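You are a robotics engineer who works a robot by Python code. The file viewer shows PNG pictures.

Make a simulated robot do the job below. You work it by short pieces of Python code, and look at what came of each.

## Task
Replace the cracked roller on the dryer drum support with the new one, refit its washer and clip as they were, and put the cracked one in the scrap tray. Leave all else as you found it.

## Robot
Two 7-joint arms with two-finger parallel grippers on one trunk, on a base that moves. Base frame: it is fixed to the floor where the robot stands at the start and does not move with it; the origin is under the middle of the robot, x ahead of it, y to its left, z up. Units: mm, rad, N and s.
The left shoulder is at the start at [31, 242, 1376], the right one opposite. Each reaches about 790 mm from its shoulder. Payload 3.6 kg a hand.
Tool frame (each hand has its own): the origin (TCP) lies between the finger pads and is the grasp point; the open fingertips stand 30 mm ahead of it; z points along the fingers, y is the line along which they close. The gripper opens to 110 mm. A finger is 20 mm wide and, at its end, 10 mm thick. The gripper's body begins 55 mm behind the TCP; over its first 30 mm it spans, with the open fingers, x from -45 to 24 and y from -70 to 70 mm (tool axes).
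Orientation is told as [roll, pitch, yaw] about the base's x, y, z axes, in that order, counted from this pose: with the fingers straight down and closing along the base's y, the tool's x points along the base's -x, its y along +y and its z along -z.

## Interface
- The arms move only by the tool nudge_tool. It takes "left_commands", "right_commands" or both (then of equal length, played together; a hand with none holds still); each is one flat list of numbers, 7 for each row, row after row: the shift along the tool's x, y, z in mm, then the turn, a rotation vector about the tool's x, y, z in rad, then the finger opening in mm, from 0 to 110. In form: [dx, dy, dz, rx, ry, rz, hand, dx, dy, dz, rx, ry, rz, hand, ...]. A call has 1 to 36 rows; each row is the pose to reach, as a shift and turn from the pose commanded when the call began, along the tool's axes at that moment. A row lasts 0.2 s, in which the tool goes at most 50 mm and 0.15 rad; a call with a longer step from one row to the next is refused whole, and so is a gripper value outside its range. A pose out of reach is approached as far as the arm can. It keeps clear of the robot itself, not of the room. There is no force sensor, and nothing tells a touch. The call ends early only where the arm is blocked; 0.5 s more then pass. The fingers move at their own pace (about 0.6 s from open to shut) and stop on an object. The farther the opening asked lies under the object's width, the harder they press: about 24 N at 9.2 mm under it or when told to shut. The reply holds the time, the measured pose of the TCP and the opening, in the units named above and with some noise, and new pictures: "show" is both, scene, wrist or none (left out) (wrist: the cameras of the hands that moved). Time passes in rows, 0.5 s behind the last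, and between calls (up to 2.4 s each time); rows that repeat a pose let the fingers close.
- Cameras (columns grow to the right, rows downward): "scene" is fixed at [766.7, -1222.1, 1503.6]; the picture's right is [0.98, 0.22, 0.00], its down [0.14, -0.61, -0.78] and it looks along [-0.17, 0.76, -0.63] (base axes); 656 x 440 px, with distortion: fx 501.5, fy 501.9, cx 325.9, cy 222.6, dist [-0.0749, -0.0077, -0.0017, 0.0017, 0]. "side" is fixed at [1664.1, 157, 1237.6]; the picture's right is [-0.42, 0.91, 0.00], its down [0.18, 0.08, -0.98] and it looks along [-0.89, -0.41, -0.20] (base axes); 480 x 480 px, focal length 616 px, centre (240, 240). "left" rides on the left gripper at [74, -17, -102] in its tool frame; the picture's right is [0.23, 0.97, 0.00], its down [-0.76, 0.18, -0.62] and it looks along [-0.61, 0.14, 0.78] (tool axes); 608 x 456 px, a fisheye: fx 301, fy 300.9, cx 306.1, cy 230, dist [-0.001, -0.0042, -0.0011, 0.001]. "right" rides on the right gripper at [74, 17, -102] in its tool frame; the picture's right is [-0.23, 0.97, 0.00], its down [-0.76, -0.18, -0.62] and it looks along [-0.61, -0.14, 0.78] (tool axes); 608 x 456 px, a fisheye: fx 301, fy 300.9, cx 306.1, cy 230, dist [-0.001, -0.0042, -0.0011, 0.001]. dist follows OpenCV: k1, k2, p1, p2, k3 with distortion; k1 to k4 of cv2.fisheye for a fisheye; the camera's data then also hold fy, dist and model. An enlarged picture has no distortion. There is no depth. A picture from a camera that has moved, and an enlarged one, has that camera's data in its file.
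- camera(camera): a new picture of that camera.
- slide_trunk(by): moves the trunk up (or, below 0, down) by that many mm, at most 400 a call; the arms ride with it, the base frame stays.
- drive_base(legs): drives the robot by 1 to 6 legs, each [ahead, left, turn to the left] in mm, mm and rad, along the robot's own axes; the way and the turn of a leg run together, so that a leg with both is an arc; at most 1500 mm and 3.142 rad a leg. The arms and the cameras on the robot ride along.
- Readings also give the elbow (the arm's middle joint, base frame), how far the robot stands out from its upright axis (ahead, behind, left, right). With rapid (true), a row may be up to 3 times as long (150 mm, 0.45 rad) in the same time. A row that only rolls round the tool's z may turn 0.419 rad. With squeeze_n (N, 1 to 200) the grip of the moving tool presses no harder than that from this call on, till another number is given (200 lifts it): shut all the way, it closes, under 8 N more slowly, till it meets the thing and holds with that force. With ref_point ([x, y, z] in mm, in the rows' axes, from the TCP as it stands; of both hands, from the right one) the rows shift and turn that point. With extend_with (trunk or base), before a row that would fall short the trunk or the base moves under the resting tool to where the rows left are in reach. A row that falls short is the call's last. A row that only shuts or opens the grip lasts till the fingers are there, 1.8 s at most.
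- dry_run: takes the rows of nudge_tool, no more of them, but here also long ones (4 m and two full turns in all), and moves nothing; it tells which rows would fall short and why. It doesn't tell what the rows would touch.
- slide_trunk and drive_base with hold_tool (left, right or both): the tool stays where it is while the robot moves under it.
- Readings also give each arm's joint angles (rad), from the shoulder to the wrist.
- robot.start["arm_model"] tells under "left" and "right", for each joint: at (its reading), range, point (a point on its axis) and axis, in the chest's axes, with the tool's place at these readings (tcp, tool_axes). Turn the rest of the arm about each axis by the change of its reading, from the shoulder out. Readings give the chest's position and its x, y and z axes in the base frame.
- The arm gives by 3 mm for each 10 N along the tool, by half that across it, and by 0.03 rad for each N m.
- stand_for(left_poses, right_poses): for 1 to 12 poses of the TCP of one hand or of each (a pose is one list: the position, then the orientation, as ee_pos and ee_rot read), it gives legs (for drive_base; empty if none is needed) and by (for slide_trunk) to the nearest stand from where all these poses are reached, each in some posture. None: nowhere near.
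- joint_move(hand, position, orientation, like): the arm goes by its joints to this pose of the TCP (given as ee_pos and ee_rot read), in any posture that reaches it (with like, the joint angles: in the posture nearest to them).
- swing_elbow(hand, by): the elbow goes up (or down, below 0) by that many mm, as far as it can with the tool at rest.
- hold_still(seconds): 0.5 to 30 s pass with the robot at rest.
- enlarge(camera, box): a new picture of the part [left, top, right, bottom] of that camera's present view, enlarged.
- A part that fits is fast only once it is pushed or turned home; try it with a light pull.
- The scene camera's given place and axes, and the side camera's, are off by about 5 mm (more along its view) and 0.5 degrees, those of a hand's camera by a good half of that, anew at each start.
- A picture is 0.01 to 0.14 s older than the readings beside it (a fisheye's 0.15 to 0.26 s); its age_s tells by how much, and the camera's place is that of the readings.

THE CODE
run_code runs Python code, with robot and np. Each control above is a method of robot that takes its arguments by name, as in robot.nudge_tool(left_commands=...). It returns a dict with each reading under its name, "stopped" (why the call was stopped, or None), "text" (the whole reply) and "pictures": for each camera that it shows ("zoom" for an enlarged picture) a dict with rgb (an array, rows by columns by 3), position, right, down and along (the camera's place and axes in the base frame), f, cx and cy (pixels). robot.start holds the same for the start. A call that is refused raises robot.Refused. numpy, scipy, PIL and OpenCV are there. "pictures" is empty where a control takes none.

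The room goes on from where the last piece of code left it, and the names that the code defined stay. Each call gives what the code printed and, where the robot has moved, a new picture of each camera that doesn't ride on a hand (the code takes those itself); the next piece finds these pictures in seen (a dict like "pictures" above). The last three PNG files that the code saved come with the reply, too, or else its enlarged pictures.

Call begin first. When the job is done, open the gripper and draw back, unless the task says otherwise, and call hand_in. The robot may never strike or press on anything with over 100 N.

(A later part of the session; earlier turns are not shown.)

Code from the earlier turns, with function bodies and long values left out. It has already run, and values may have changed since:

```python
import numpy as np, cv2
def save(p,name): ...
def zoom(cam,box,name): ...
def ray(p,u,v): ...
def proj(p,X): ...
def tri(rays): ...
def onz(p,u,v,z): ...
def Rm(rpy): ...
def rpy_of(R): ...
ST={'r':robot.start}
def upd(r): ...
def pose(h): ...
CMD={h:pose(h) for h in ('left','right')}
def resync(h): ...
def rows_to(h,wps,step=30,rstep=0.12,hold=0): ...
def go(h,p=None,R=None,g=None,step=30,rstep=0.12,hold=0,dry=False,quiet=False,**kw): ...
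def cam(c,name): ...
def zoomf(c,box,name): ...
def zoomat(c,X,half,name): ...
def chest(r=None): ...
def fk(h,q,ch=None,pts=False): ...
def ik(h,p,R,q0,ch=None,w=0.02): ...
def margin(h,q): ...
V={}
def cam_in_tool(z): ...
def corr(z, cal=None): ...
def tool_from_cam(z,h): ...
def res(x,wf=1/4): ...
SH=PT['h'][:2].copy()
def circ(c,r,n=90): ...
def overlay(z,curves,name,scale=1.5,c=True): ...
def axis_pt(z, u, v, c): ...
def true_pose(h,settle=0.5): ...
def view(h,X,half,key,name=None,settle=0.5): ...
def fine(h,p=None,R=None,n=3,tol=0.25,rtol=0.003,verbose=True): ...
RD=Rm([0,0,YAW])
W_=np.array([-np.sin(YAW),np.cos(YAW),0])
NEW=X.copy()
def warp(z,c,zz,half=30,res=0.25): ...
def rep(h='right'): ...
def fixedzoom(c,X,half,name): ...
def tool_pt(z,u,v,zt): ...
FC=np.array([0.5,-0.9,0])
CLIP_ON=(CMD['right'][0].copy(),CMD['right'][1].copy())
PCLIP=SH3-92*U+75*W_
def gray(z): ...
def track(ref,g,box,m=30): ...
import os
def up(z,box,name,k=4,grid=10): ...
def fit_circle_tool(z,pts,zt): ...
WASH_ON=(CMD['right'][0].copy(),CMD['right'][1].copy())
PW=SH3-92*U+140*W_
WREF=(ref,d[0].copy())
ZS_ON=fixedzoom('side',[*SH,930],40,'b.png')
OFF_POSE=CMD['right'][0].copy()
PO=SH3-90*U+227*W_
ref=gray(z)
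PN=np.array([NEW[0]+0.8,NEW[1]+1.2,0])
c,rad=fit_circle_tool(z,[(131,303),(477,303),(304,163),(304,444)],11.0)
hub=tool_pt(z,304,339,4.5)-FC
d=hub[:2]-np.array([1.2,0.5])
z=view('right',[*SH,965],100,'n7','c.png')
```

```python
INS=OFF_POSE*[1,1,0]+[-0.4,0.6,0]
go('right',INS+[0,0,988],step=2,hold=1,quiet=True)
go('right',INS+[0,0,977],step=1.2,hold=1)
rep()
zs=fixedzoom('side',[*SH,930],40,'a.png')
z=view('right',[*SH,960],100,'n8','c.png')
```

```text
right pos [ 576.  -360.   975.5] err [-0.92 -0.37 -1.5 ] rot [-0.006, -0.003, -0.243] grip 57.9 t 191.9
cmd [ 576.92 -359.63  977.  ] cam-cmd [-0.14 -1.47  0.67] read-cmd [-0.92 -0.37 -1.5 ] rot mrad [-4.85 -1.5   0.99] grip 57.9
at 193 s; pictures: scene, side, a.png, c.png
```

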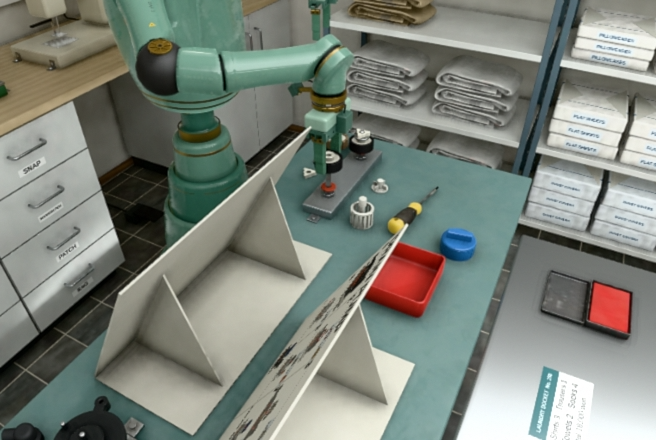

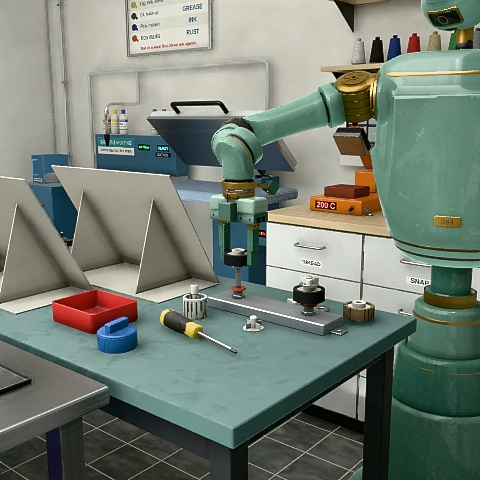

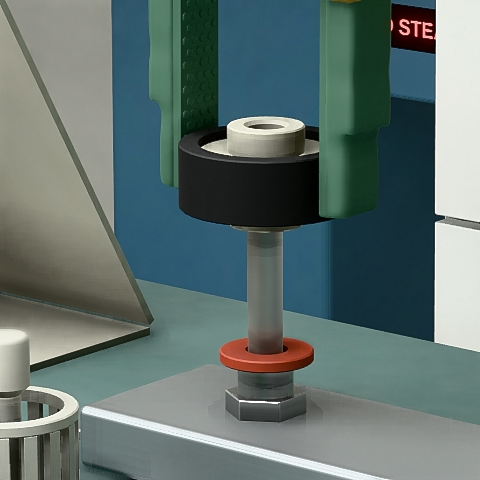

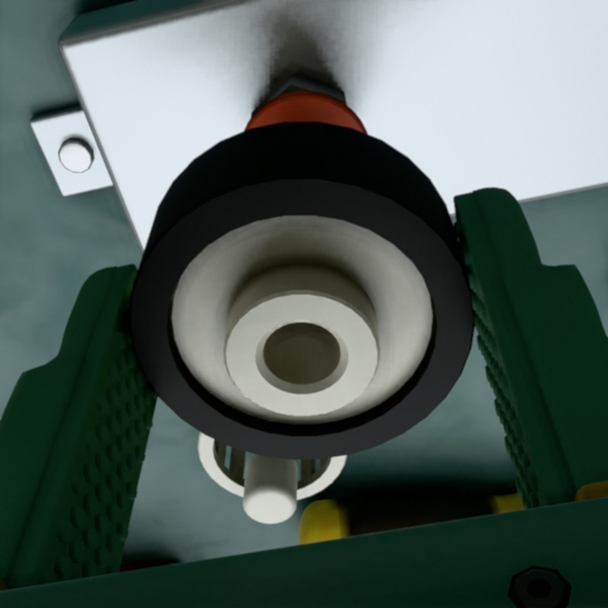

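```python
INS=INS+[0.15,-0.3,0]
go('right',INS+[0,0,955],step=2.2,hold=1)
if abs(pose('right')[0][2]-955+1)<3:
    go('right',INS+[0,0,937],step=2,hold=1)
if abs(pose('right')[0][2]-937+1)<3:
    for zz in (934,932.5,931):
        go('right',INS+[0,0,zz],step=1,hold=1);upd(robot.hold_still(seconds=0.5))
        zs=fixedzoom('side',[*SH,930],40,'a.png')
        print(track(gray(ZS_ON),gray(zs),(222,235,308,285)),track(gray(ZS_ON),gray(zs),(318,130,392,350)))
z=view('right',[*SH,925],100,'n9','c.png')
```

```text
right pos [ 577.9 -359.8  954.3] err [ 0.83  0.13 -0.7 ] rot [-0.002, 0.0, -0.244] grip 57.9 t 195.4
right pos [ 576.5 -360.8  935.8] err [-0.57 -0.87 -1.2 ] rot [-0.002, 0.0, -0.244] grip 57.9 t 197.5
right pos [ 576.2 -361.1  932.3] err [-0.87 -1.17 -1.7 ] rot [-0.002, 0.0, -0.244] grip 57.9 t 198.5
(array([-0.34,  0.34]), 0.943) (array([ -0.72, -18.33]), 0.676)
right pos [ 575.9 -361.1  932.2] err [-1.17 -1.17 -0.3 ] rot [-0.002, -0.004, -0.245] grip 57.9 t 199.7
(array([-0.18,  0.22]), 0.957) (array([ -0.26, -18.47]), 0.677)
right pos [ 575.9 -360.9  932.2] err [-1.17 -0.97  1.2 ] rot [-0.003, -0.002, -0.245] grip 57.9 t 200.9
(array([0.01, 0.68]), 0.959) (array([  0.19, -18.23]), 0.679)
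at 202 s; pictures: scene, side, a.png, c.png
```

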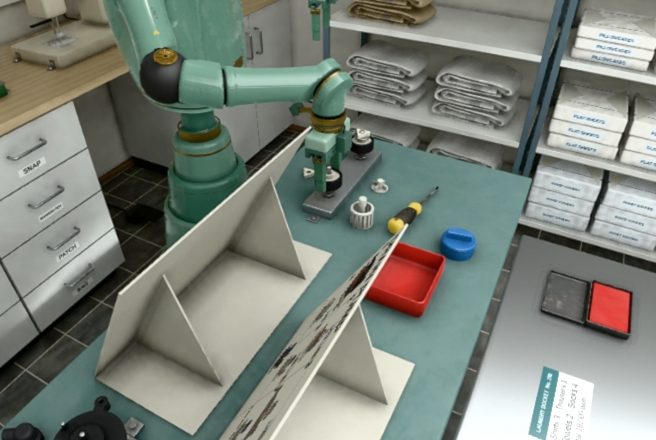

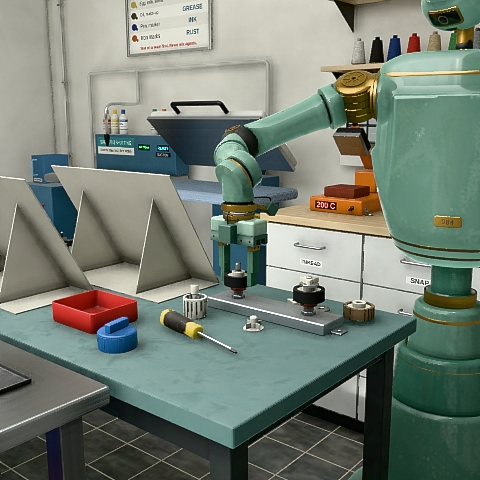

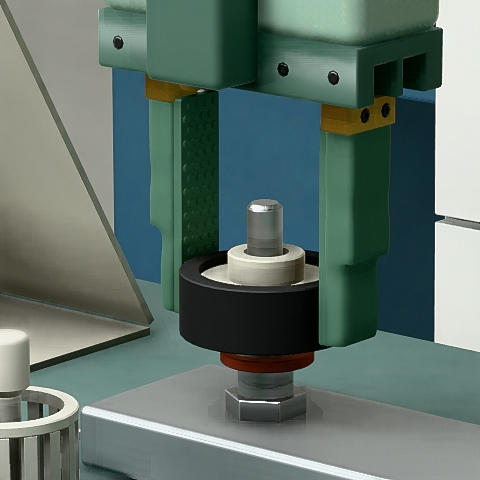

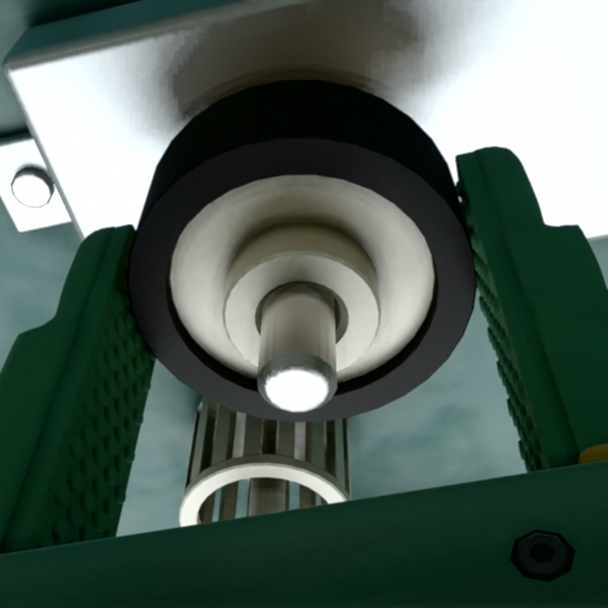

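```python
INS=INS-0.6*W_
go('right',INS+[0,0,933],step=1,hold=1,quiet=True)
go('right',g=76,hold=3,quiet=True)
go('right',INS+[0,0,965],step=8,quiet=True)
go('right',INS+[0,0,1005],step=20,quiet=True)
zs=fixedzoom('side',[*SH,930],40,'a.png')
go('right',PW+[0,0,1005],RD,g=48,step=25,quiet=True)
go('right',PW+[0,0,905],step=20,quiet=True)
go('right',PW+[0,0,885],step=5,hold=1)
z=view('right',PW+[0,0,856],100,'w9','b.png')
z=fixedzoom('side',PW+[0,0,850],40,'c.png');print(track(WREF[0],gray(z),(292,30,372,175),m=40),WREF[1])
```

```text
right pos [ 519.6 -204.1  883.3] err [-1.22 -0.75 -1.7 ] rot [-0.006, -0.005, -0.243] grip 47.6 t 210.3
(array([15.59,  1.79]), 0.97) [-2.37  8.81]
at 211 s; pictures: scene, side, a.png, b.png, c.png
```

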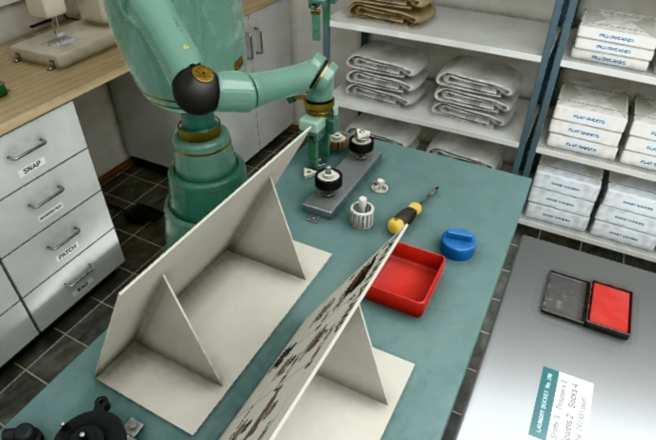

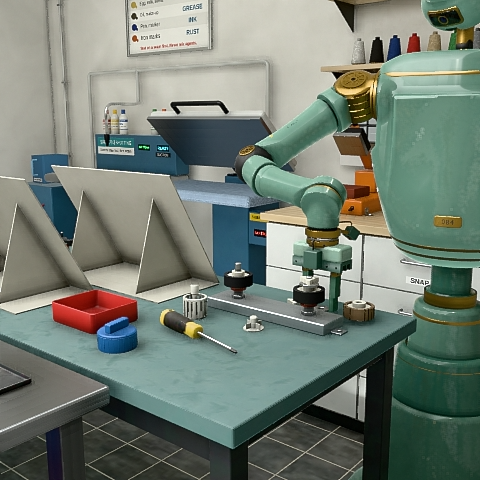

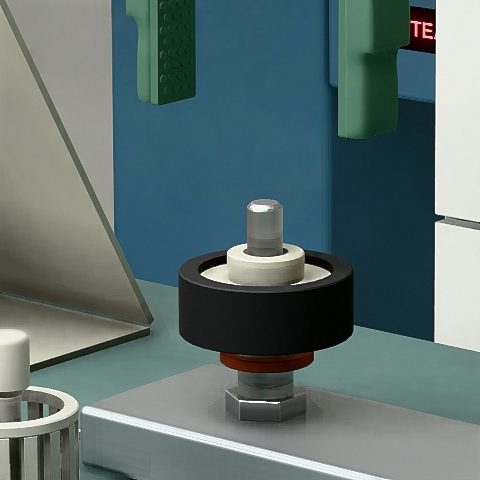

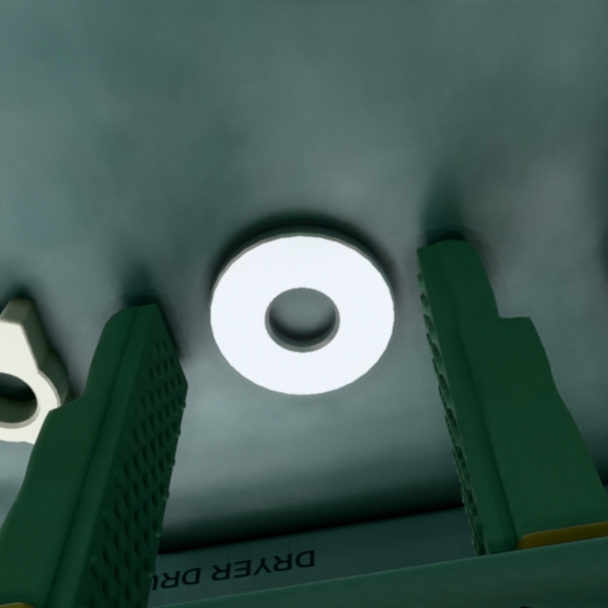

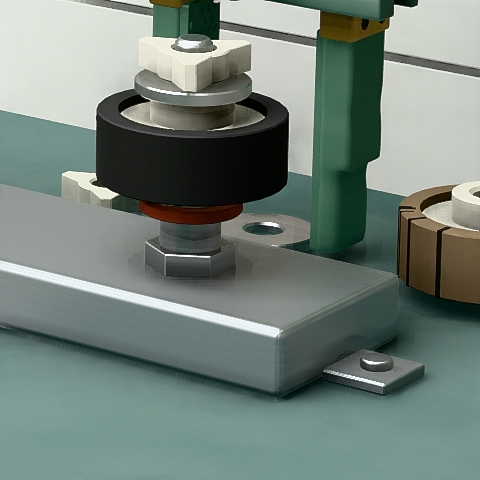

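```python
print(tool_pt(V['w8'],300,314,26.2)-FC, tool_pt(V['w9'],302.5,319,29.5)-FC, tool_pt(V['w7'],291.5,318,26.2)-FC)
go('right',PW+[0,0,881.9],step=1,hold=1);upd(robot.hold_still(seconds=0.5))
z=fixedzoom('side',PW+[0,0,850],40,'c.png');print(track(WREF[0],gray(z),(292,30,372,175),m=40))
go('right',g=41,hold=1,quiet=True)
go('right',g=0,hold=7,squeeze_n=15)
z=fixedzoom('side',PW+[0,0,850],40,'c.png');print(track(WREF[0],gray(z),(292,30,372,175),m=40))
go('right',PW+[0,0,895],step=3,hold=1)
z=view('right',PW+[0,0,866],75,'w10','b.png')
z=fixedzoom('side',PW+[0,0,850],40,'c.png')
```

```text
[ 1.32  0.49 26.2 ] [ 0.73  1.45 29.5 ] [ 0.56  0.   26.2 ]
right pos [ 519.4 -203.1  880. ] err [-1.42  0.25 -1.9 ] rot [-0.006, -0.006, -0.243] grip 47.6 t 211.9
(array([15.98, 11.13]), 0.954)
right pos [ 519.9 -203.1  879.8] err [-0.92  0.25 -2.1 ] rot [-0.005, -0.005, -0.243] grip 35.0 t 215.2
(array([-1.26,  8.75]), 0.953)
right pos [ 520.5 -205.1  893.2] err [-0.32 -1.75 -1.8 ] rot [-0.005, -0.005, -0.243] grip 35.0 t 216.5
at 217 s; pictures: scene, side, b.png, c.png
```

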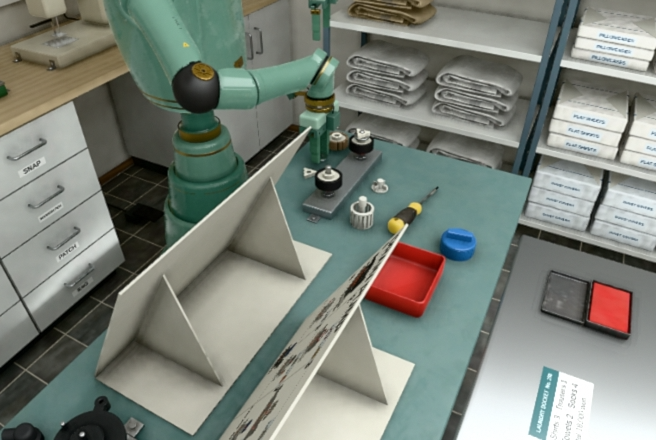

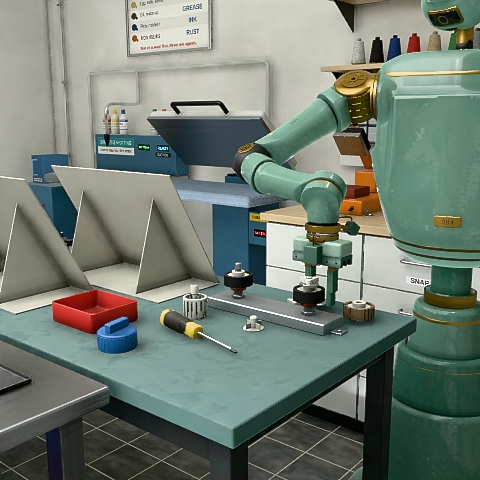

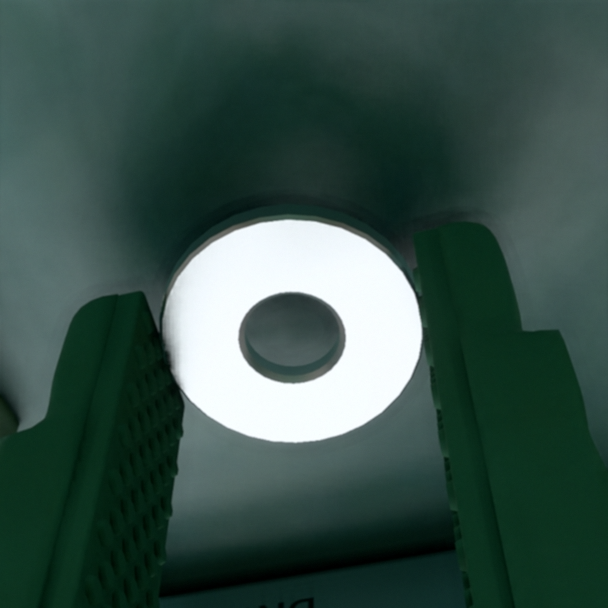

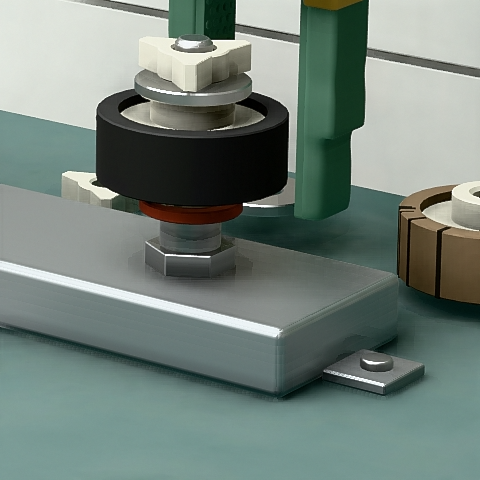

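```python
a=tool_pt(V['w10'],292,337.5,26.2)-FC;b=tool_pt(V['w4'],296.5,321,26.2)-FC;print(a,b)
go('right',PW+[0,0,1005],step=20,quiet=True)
WI=WASH_ON[0]*[1,1,0]-RD@np.array([*(a-b)[:2],0])
go('right',WI+[0,0,1005],RD,step=20,quiet=True)
go('right',WI+[0,0,979],step=6,hold=1)
rep()
zs=fixedzoom('side',[*SH,930],40,'a.png');up(zs,(160,130,380,290),'a.png')
zc=fixedzoom('scene',[*SH,935],37,'b.png');up(zc,(240,120,440,290),'b.png')
z=view('right',[*SH,948],75,'w11','c.png')
```

```text
[ 0.56  0.06 26.2 ] [ 0.57  0.09 26.2 ]
right pos [ 577.2 -361.   977.5] err [-0.36  0.02 -1.5 ] rot [-0.003, -0.001, -0.245] grip 35.0 t 222.2
cmd [ 577.56 -361.02  979.  ] cam-cmd [-0.11  0.04 -0.76] read-cmd [-0.46  0.02 -1.2 ] rot mrad [-3.53 -0.26 -2.12] grip 35.0
at 223 s; pictures: scene, side, a.png, b.png, c.png
```

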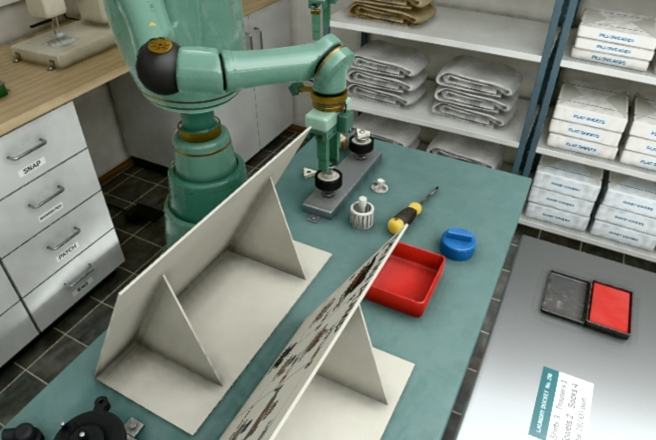

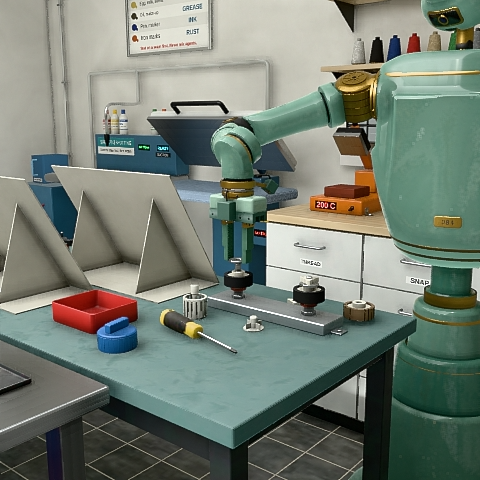

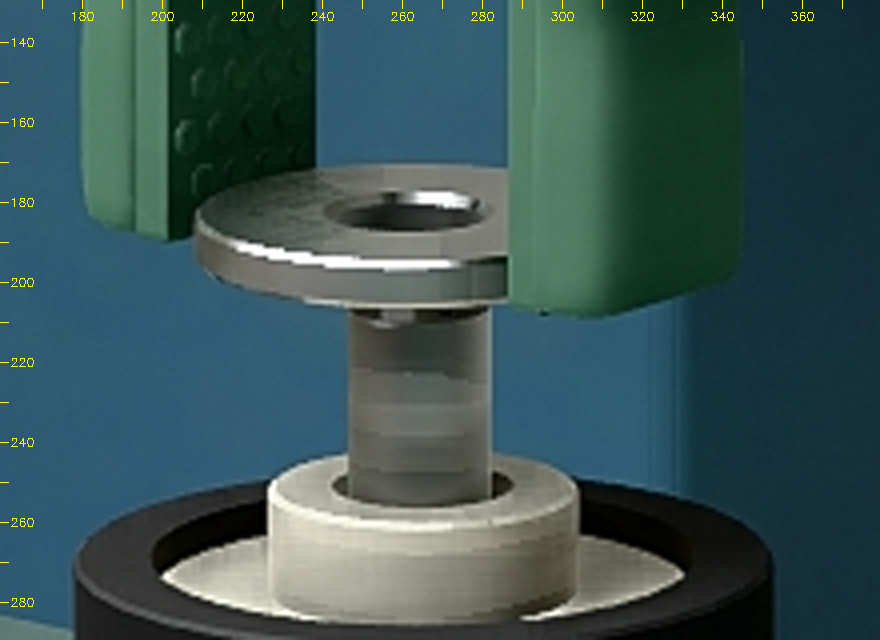

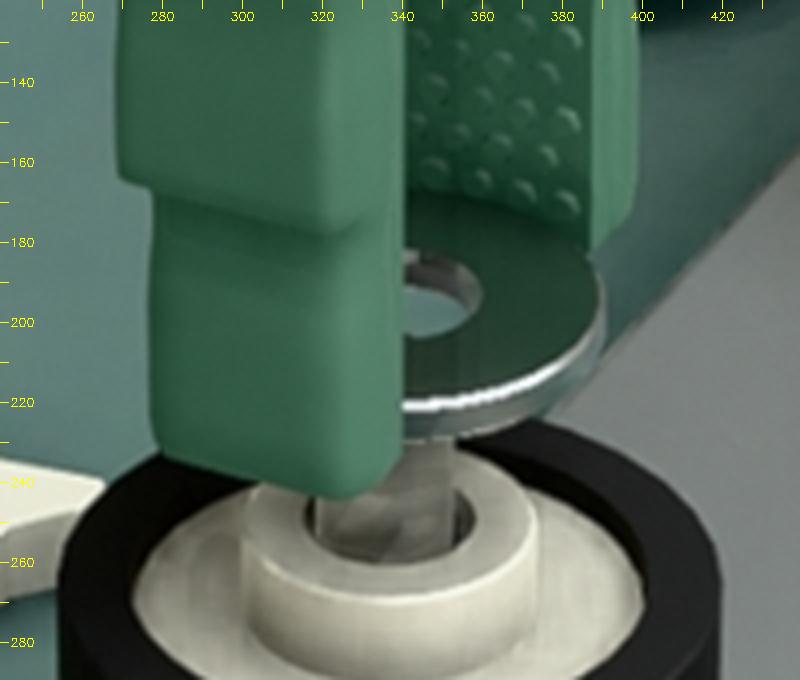

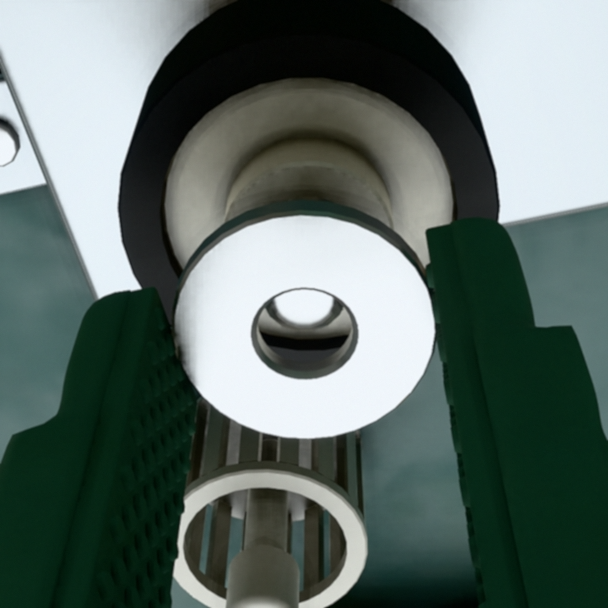

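```python
WI=WI+[-1.1,0.55,0]
go('right',WI+[0,0,977.5],step=1,hold=1);upd(robot.hold_still(seconds=0.5))
zs2=fixedzoom('side',[*SH,930],40,'a.png');zc2=fixedzoom('scene',[*SH,935],37,'b.png')
ds=track(gray(zs),gray(zs2),(290,60,350,205));dc=track(gray(zc),gray(zc2),(272,100,338,225));print(ds,dc)
es=(-3.1+ds[0][0])/3;ec=(2.9+dc[0][0])/2.86;print('left over',es,ec)
if max(abs(es),abs(ec))<0.8:
    go('right',WI+[0,0,969],step=1,hold=1)
zs3=fixedzoom('side',[*SH,930],40,'a.png');up(zs3,(160,130,380,290),'a.png')
z=view('right',[*SH,942],75,'w12','c.png')
```

```text
right pos [ 576.5 -360.7  976.5] err [ 0.04 -0.23 -1.  ] rot [-0.003, -0.003, -0.245] grip 35.0 t 223.8
(array([4.77, 2.13]), 0.998) (array([-4.59,  0.58]), 0.991)
left over 0.5581451882918675 -0.5903038757664341
right pos [ 576.5 -360.7  968.4] err [ 0.04 -0.23 -0.6 ] rot [-0.003, -0.001, -0.245] grip 35.0 t 226.4
at 227 s; pictures: scene, side, b.png, a.png, c.png
```

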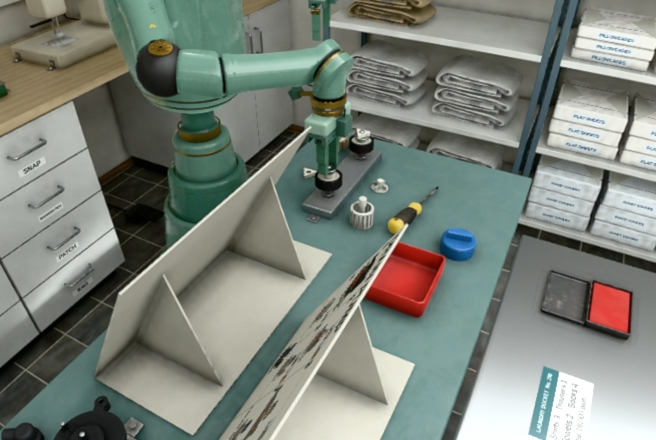

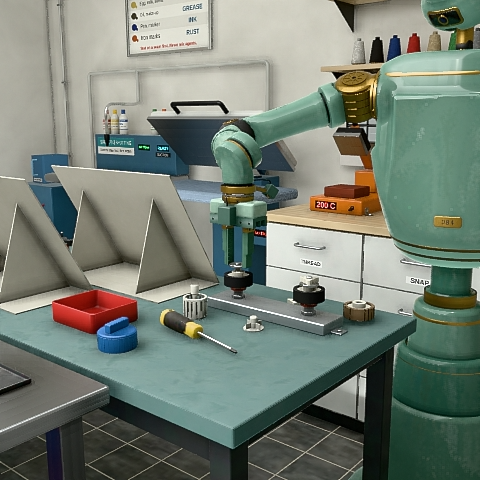

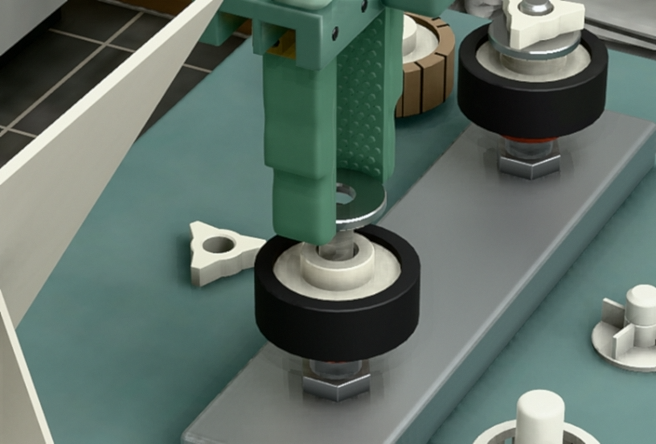

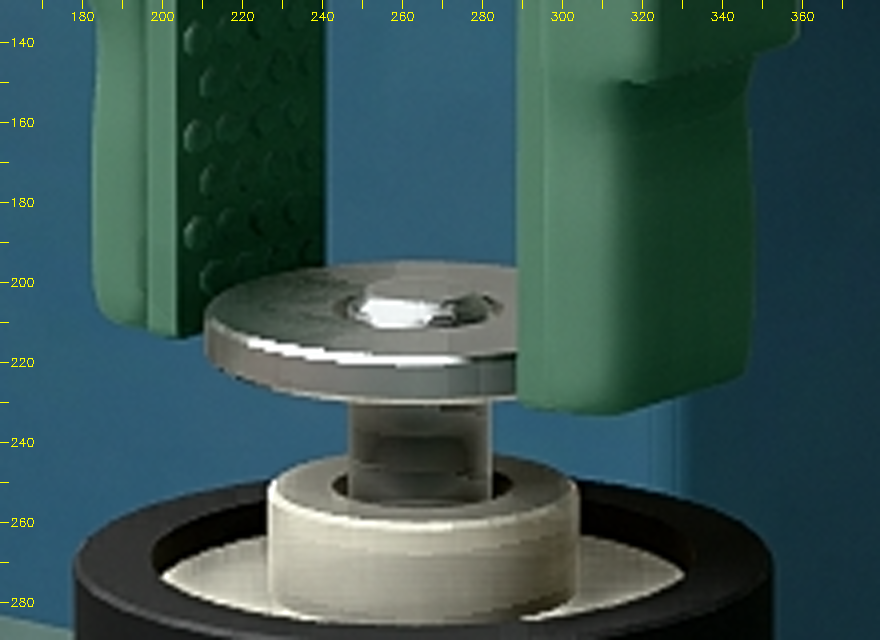

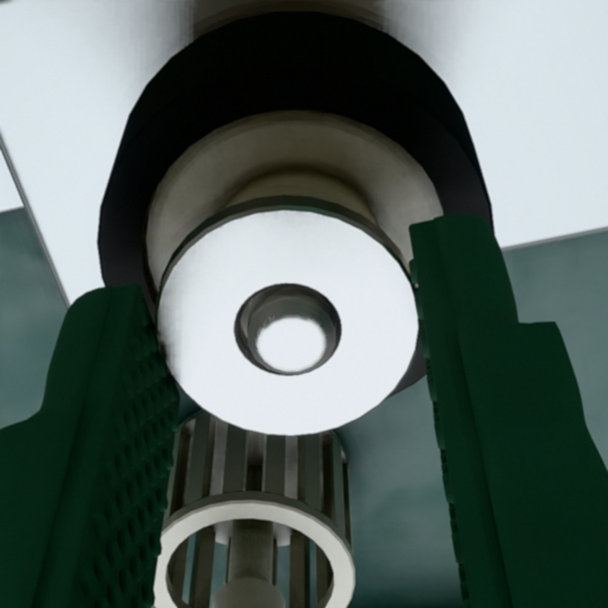

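```python
go('right',WI+[0,0,957.6],step=1.5,hold=2)
zs3=fixedzoom('side',[*SH,930],40,'a.png');up(zs3,(160,170,380,300),'a.png')
go('right',g=50,hold=3,quiet=True)
go('right',WI+[0,0,980],step=6,quiet=True)
go('right',WI+[0,0,1005],step=20,quiet=True)
zs3=fixedzoom('side',[*SH,930],40,'b.png');up(zs3,(160,170,380,300),'b.png');ZS_W=zs3
go('right',PCLIP+[0,0,1005],RD,g=46,step=25,quiet=True)
go('right',PCLIP+[0,0,905],step=20,quiet=True)
go('right',PCLIP+[0,0,886],step=5,quiet=True)
go('right',PCLIP+[0,0,883.2],step=1.5,hold=1)
z=view('right',PCLIP+[0,0,856],75,'k1','c.png')
```

```text
right pos [ 575.2 -360.6  957.6] err [-1.26 -0.13  0.  ] rot [-0.002, -0.004, -0.243] grip 35.0 t 229.0
right pos [ 504.3 -265.8  881.1] err [-0.82  0.62 -2.1 ] rot [-0.002, -0.006, -0.245] grip 46.3 t 237.2
at 238 s; pictures: scene, side, a.png, b.png, c.png
```

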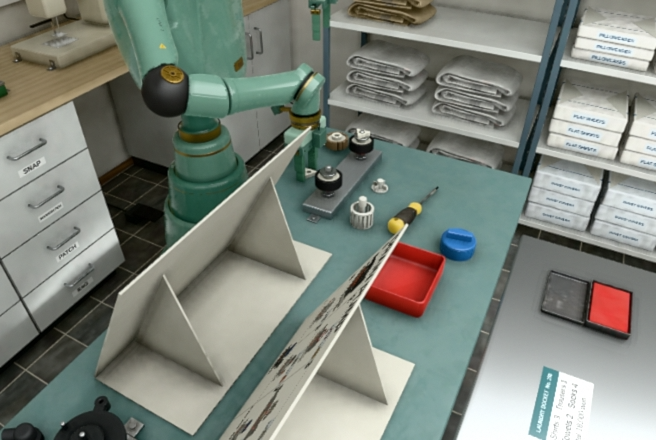

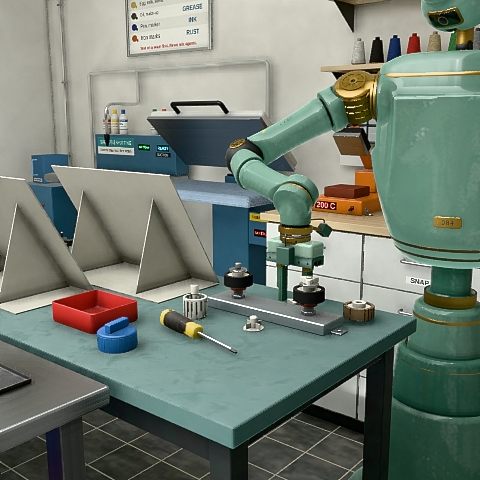

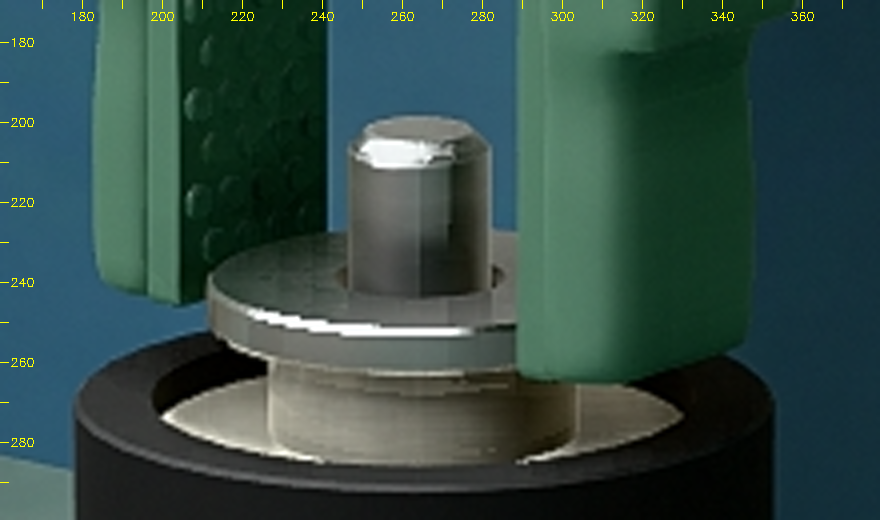

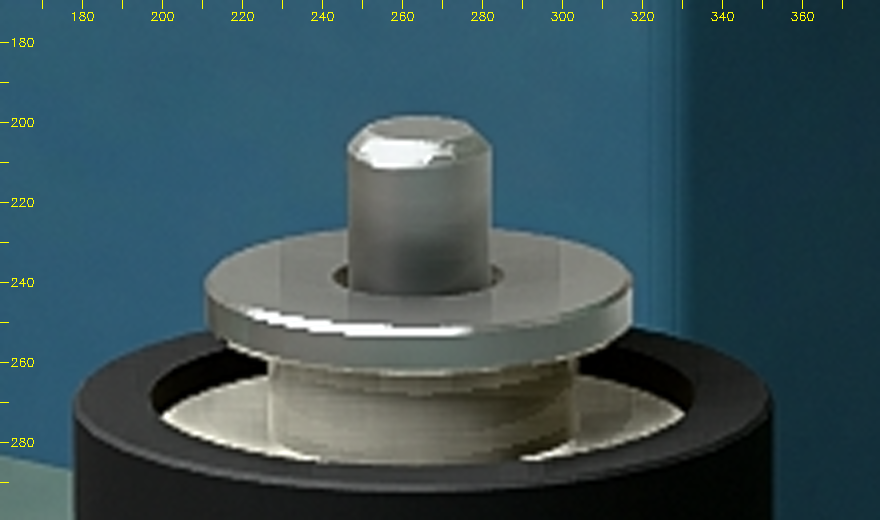

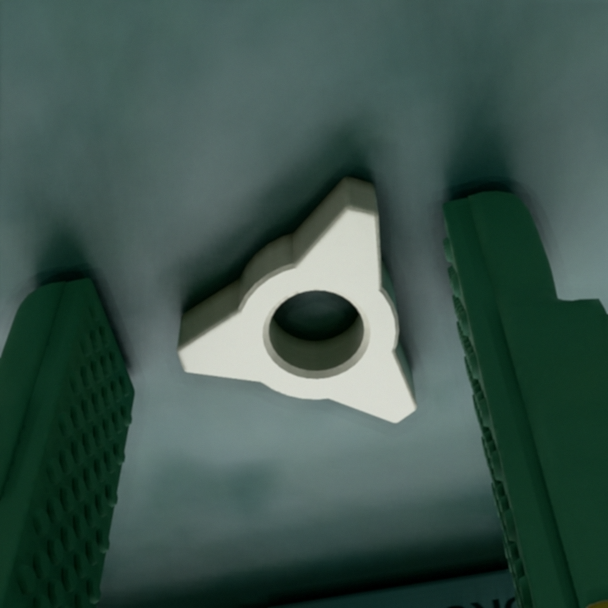

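```python
print(tool_pt(V['g8'],325,327,23)-FC,tool_pt(V['k1'],316,335,23)-FC,tool_pt(V['g7'],319,340,23)-FC)
go('right',g=35,hold=1,quiet=True)
go('right',g=0,hold=7,squeeze_n=15,quiet=True)
go('right',g=0,hold=2,squeeze_n=200)
go('right',PCLIP+[0,0,897],step=3,quiet=True)
z=view('right',PCLIP+[0,0,870],75,'k2')
go('right',PCLIP+[0,0,1008],step=20,quiet=True)
CI=CLIP_ON[0]*[1,1,0]
go('right',CI+[0,0,1008],RD,step=20,quiet=True)
go('right',CI+[0,0,982],step=6,hold=1)
rep()
zs=fixedzoom('side',[*SH,930],40,'a.png');up(zs,(160,130,380,290),'a.png')
zc=fixedzoom('scene',[*SH,935],37,'b.png');up(zc,(240,120,440,290),'b.png')
z=view('right',[*SH,946],75,'k3','c.png')
```

```text
[-0.57  4.15 23.  ] [-1.14  4.48 23.  ] [ 0.05  4.05 23.  ]
right pos [ 504.6 -265.9  881.5] err [-0.52  0.52 -1.7 ] rot [-0.002, -0.004, -0.245] grip 28.7 t 241.6
right pos [ 574.  -364.3  981.2] err [-1.7  -0.55 -0.8 ] rot [-0.002, -0.003, -0.245] grip 28.7 t 248.2
cmd [ 575.7  -363.75  982.  ] cam-cmd [-1.8  -0.91 -0.17] read-cmd [-1.6  -0.65 -0.7 ] rot mrad [-2.58 -0.58 -1.83] grip 28.7
at 249 s; pictures: scene, side, a.png, b.png, c.png
```

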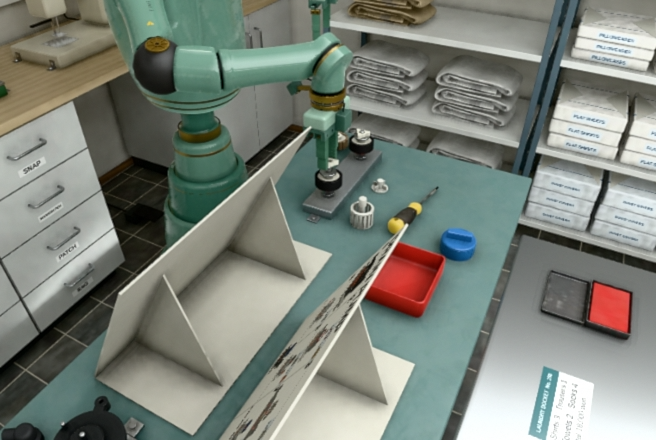

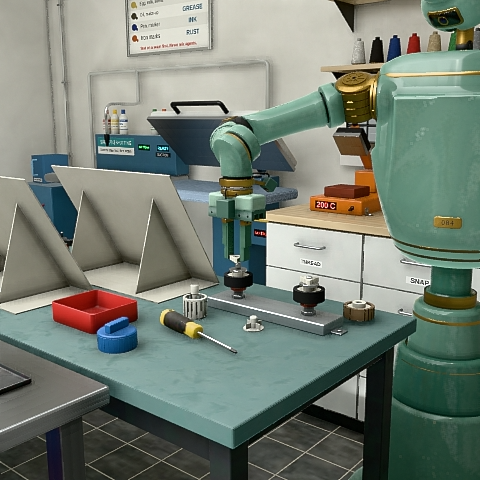

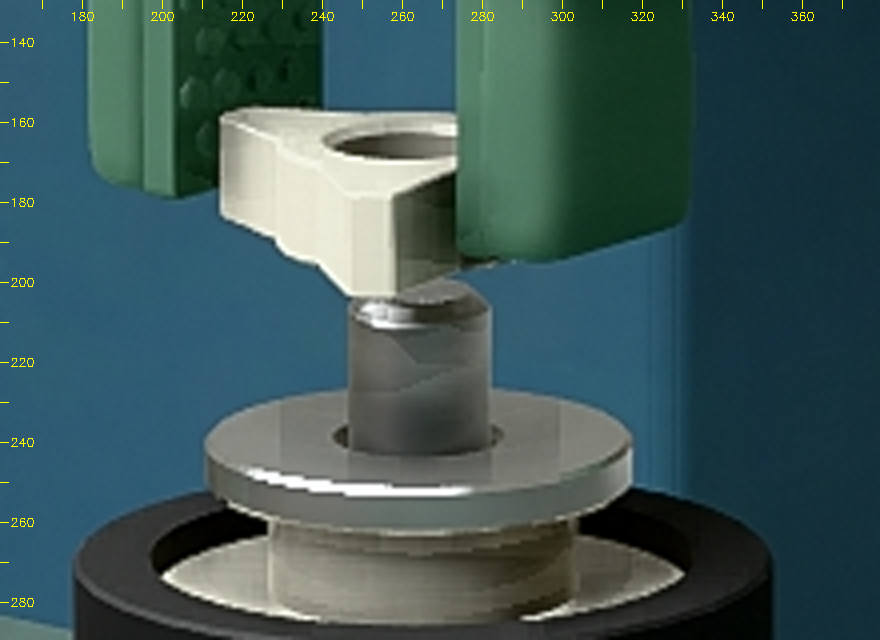

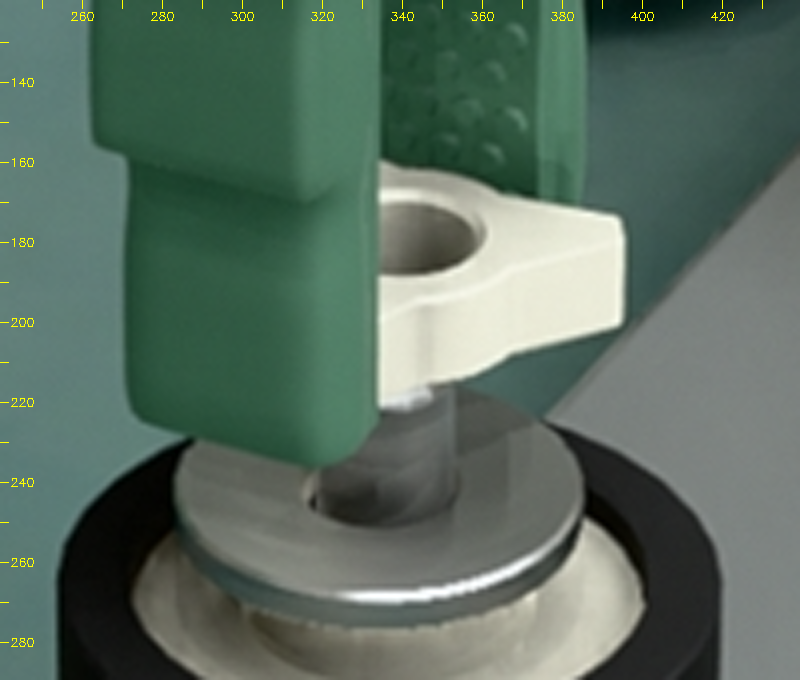

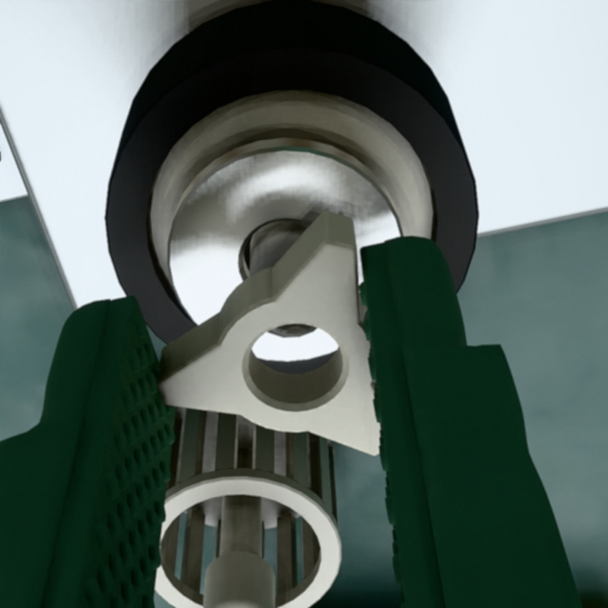

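```python
CI=CI+[-0.75,0.3,0]
go('right',CI+[0,0,980.5],step=1,hold=1);upd(robot.hold_still(seconds=0.5))
zs2=fixedzoom('side',[*SH,930],40,'a.png');zc2=fixedzoom('scene',[*SH,935],37,'b.png')
ds=track(gray(zs),gray(zs2),(276,60,336,190));dc=track(gray(zc),gray(zc2),(266,100,332,215));print(ds,dc)
es=(-2.4+ds[0][0])/3;ec=(2.8+dc[0][0])/2.86;print('left over',es,ec)
if max(abs(es),abs(ec))<0.8:
    go('right',CI+[0,0,971],step=1,hold=1)
zs3=fixedzoom('side',[*SH,930],40,'a.png');up(zs3,(160,150,380,290),'a.png')
z=view('right',[*SH,940],75,'k4','c.png')
print(track(gray(zs),gray(zs3),(276,60,336,190),m=60),track(gray(zs),gray(zs3),(213,156,262,190),m=60))
```

```text
right pos [ 574.6 -363.6  979.7] err [-0.35 -0.15 -0.8 ] rot [-0.002, -0.004, -0.245] grip 28.7 t 249.9
(array([2.93, 3.8 ]), 0.998) (array([-1.67,  2.06]), 0.992)
left over 0.17683178633451466 0.395717129007086
right pos [ 574.4 -364.2  969.6] err [-0.55 -0.75 -1.4 ] rot [-0.002, -0.003, -0.245] grip 28.7 t 253.0
(array([ 3.64, 30.01]), 0.997) (array([ 3.84, 29.73]), 0.964)
at 254 s; pictures: scene, side, b.png, a.png, c.png
```

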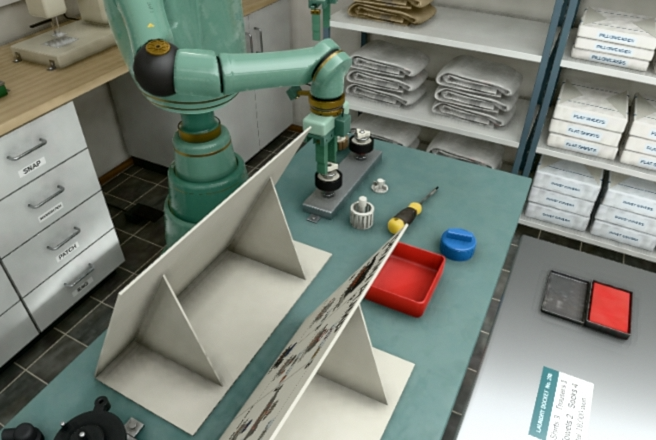

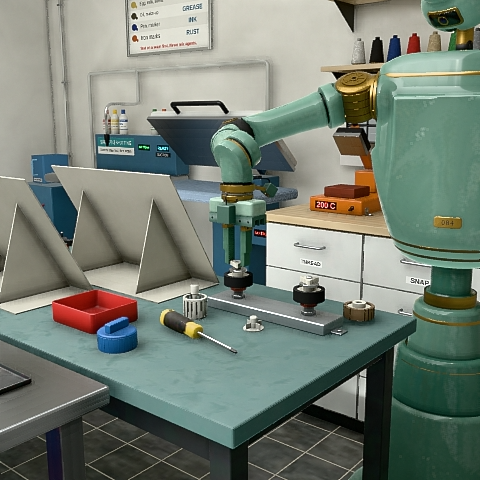

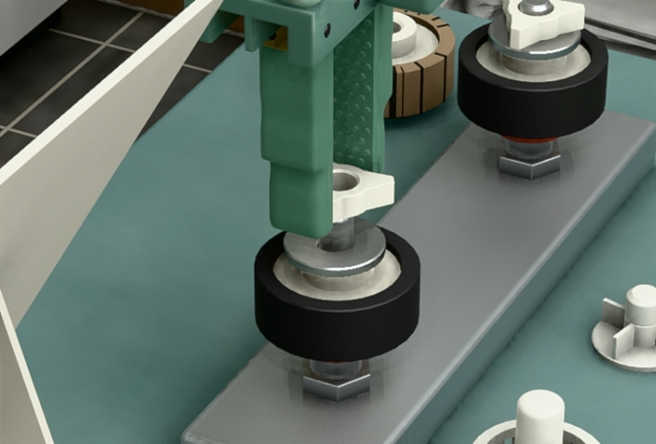

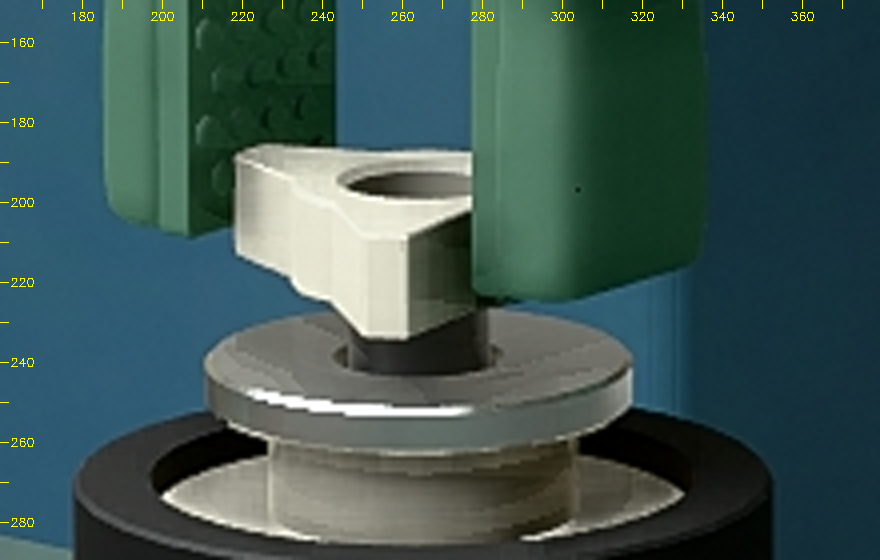

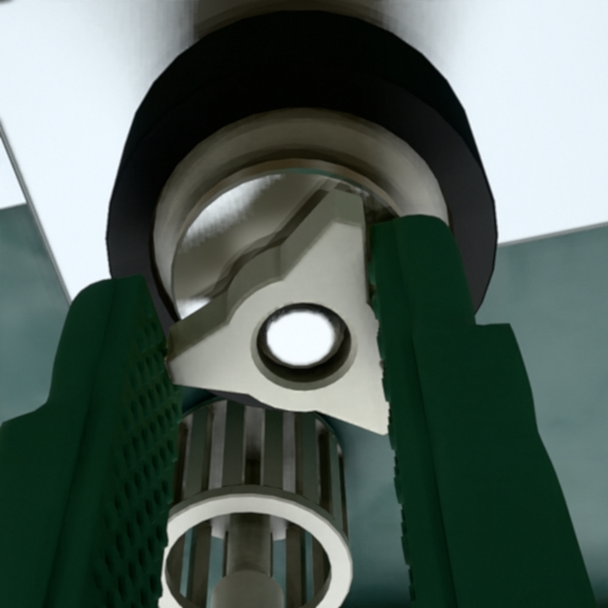

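```python
CI=CI+[0.05,-0.2,0]
def clipstate():
    upd(robot.hold_still(seconds=0.5))
    z=fixedzoom('side',[*SH,930],40,'s.png');g=gray(z)
    a=track(gray(zs),g,(276,60,336,190),m=60);b=track(gray(zs),g,(213,156,262,190),m=60)
    print('cmd z',round(CMD['right'][0][2],1),'read',pose('right')[0][2],'finger',a,'clip',b)
    return z,a[0],b[0]
for zz in (969,968,967,966,965,964,963):
    go('right',CI+[0,0,zz],step=1,hold=1,quiet=True)
    z_,a,b=clipstate()
up(z_,(160,170,380,300),'a.png')
z=view('right',[*SH,938],75,'k5','c.png')
```

```text
cmd z 969.0 read 967.9 finger (array([ 2.76, 37.95]), 0.998) clip (array([ 2.78, 37.23]), 0.901)
cmd z 968.0 read 967.6 finger (array([ 4.3, 41.5]), 0.997) clip (array([ 4.06, 40.21]), 0.749)
cmd z 967.0 read 967.1 finger (array([ 3.65, 42.95]), 0.997) clip (array([ 3.58, 42.19]), 0.731)
cmd z 966.0 read 965.9 finger (array([ 2.98, 44.28]), 0.998) clip (array([ 3.09, 43.97]), 0.778)
cmd z 965.0 read 964.9 finger (array([ 2.69, 48.77]), 0.997) clip (array([ 2.88, 48.06]), 0.852)
cmd z 964.0 read 964.8 finger (array([ 2.43, 49.4 ]), 0.996) clip (array([ 2.7, 48.7]), 0.824)
cmd z 963.0 read 965.0 finger (array([ 2.73, 48.31]), 0.997) clip (array([ 2.89, 47.88]), 0.854)
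at 262 s; pictures: scene, side, s.png, a.png, c.png
```

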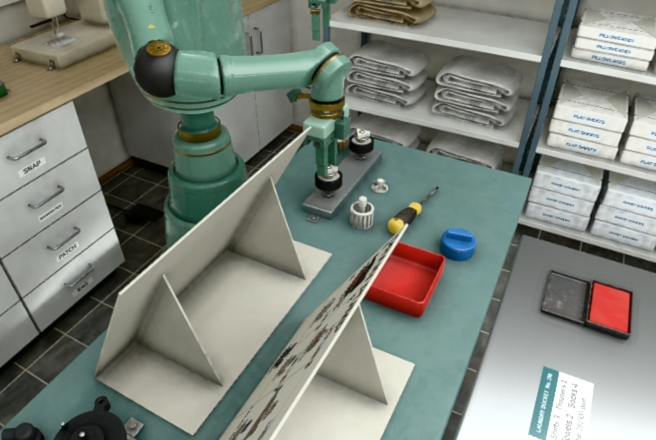

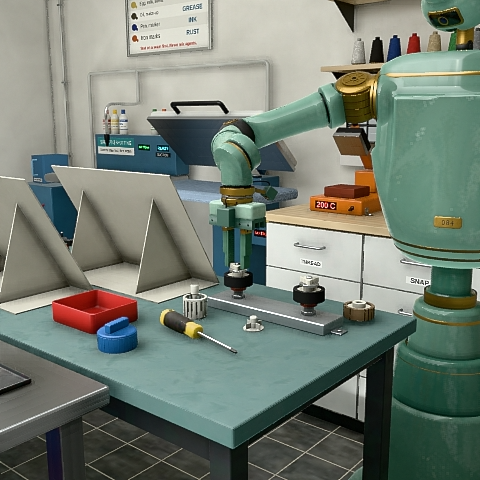

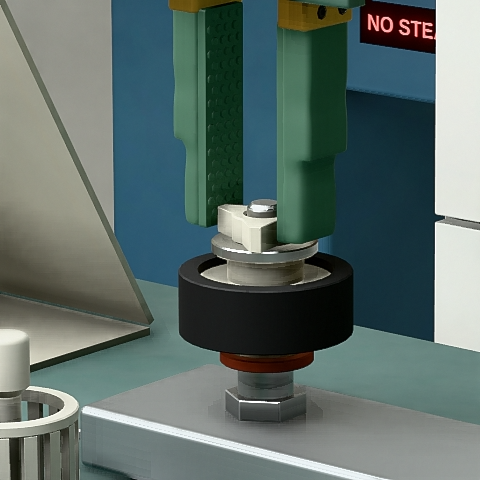

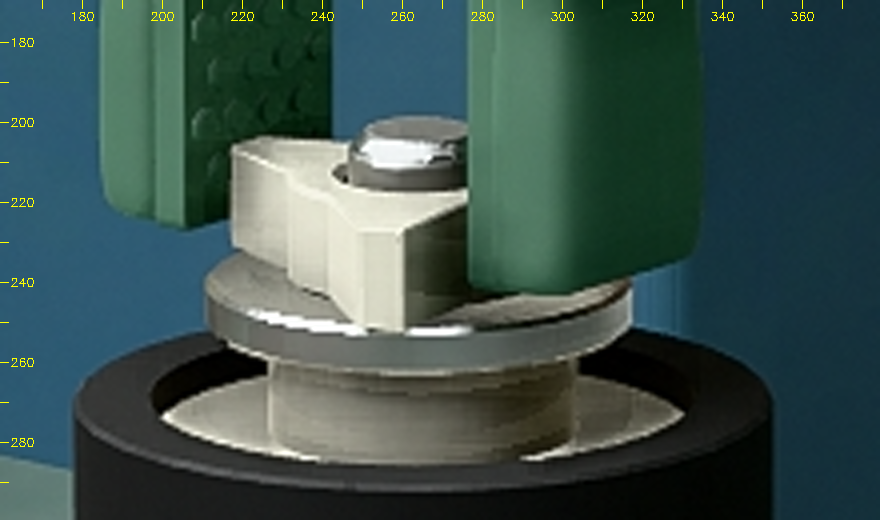

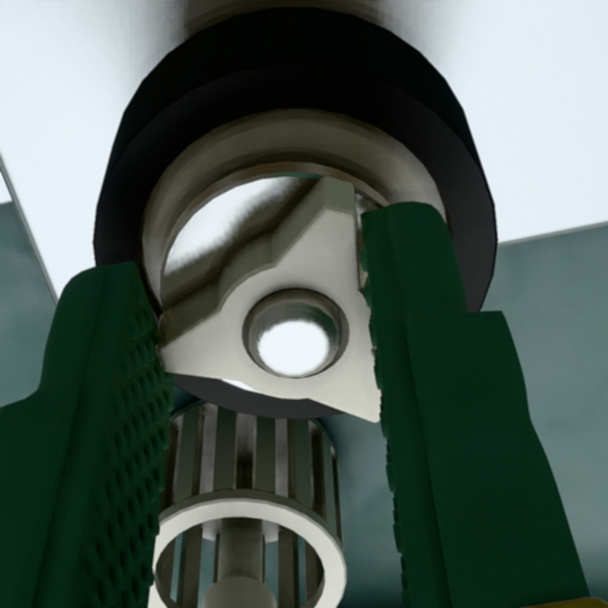

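```python
for zz in (961.5,960.5,963,965,966,967):
    go('right',CI+[0,0,zz],step=1,hold=1,quiet=True)
    z_,a,b=clipstate()
up(z_,(160,170,380,300),'a.png')
print(sorted(os.listdir('pics'))[:30])
```

```text
cmd z 961.5 read 965.0 finger (array([ 2.76, 48.36]), 0.997) clip (array([ 2.86, 47.9 ]), 0.858)
cmd z 960.5 read 965.0 finger (array([ 2.77, 48.31]), 0.997) clip (array([ 2.86, 47.89]), 0.86)
cmd z 963.0 read 965.0 finger (array([ 2.72, 48.3 ]), 0.997) clip (array([ 2.86, 47.85]), 0.853)
cmd z 965.0 read 965.4 finger (array([ 2.91, 46.37]), 0.997) clip (array([ 3.15, 45.99]), 0.832)
cmd z 966.0 read 965.4 finger (array([ 2.9 , 46.34]), 0.997) clip (array([ 3.15, 45.98]), 0.833)
cmd z 967.0 read 965.4 finger (array([ 2.84, 46.29]), 0.997) clip (array([ 3.15, 45.98]), 0.83)
['000_left.json', '000_left.png', '000_right.json', '000_right.png', '000_scene.json', '000_scene.png', '000_side.json', '000_side.png', '001_scene.json', '001_scene.png', '001_side.json', '001_side.png', '002_zoom.json', '002_zoom.png', '003_zoom.json', '003_zoom.png', '004_left.json', '004_left.png', '005_zoom.json', '005_zoom.png', '006_zoom.json', '006_zoom.png', '007_zoom.json', '007_zoom.png', '008_right.json', '008_right.png', '009_zoom.json', '009_zoom.png', '010_zoom.json', '010_zoom.png']
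at 269 s; pictures: scene, side, s.png, a.png
```

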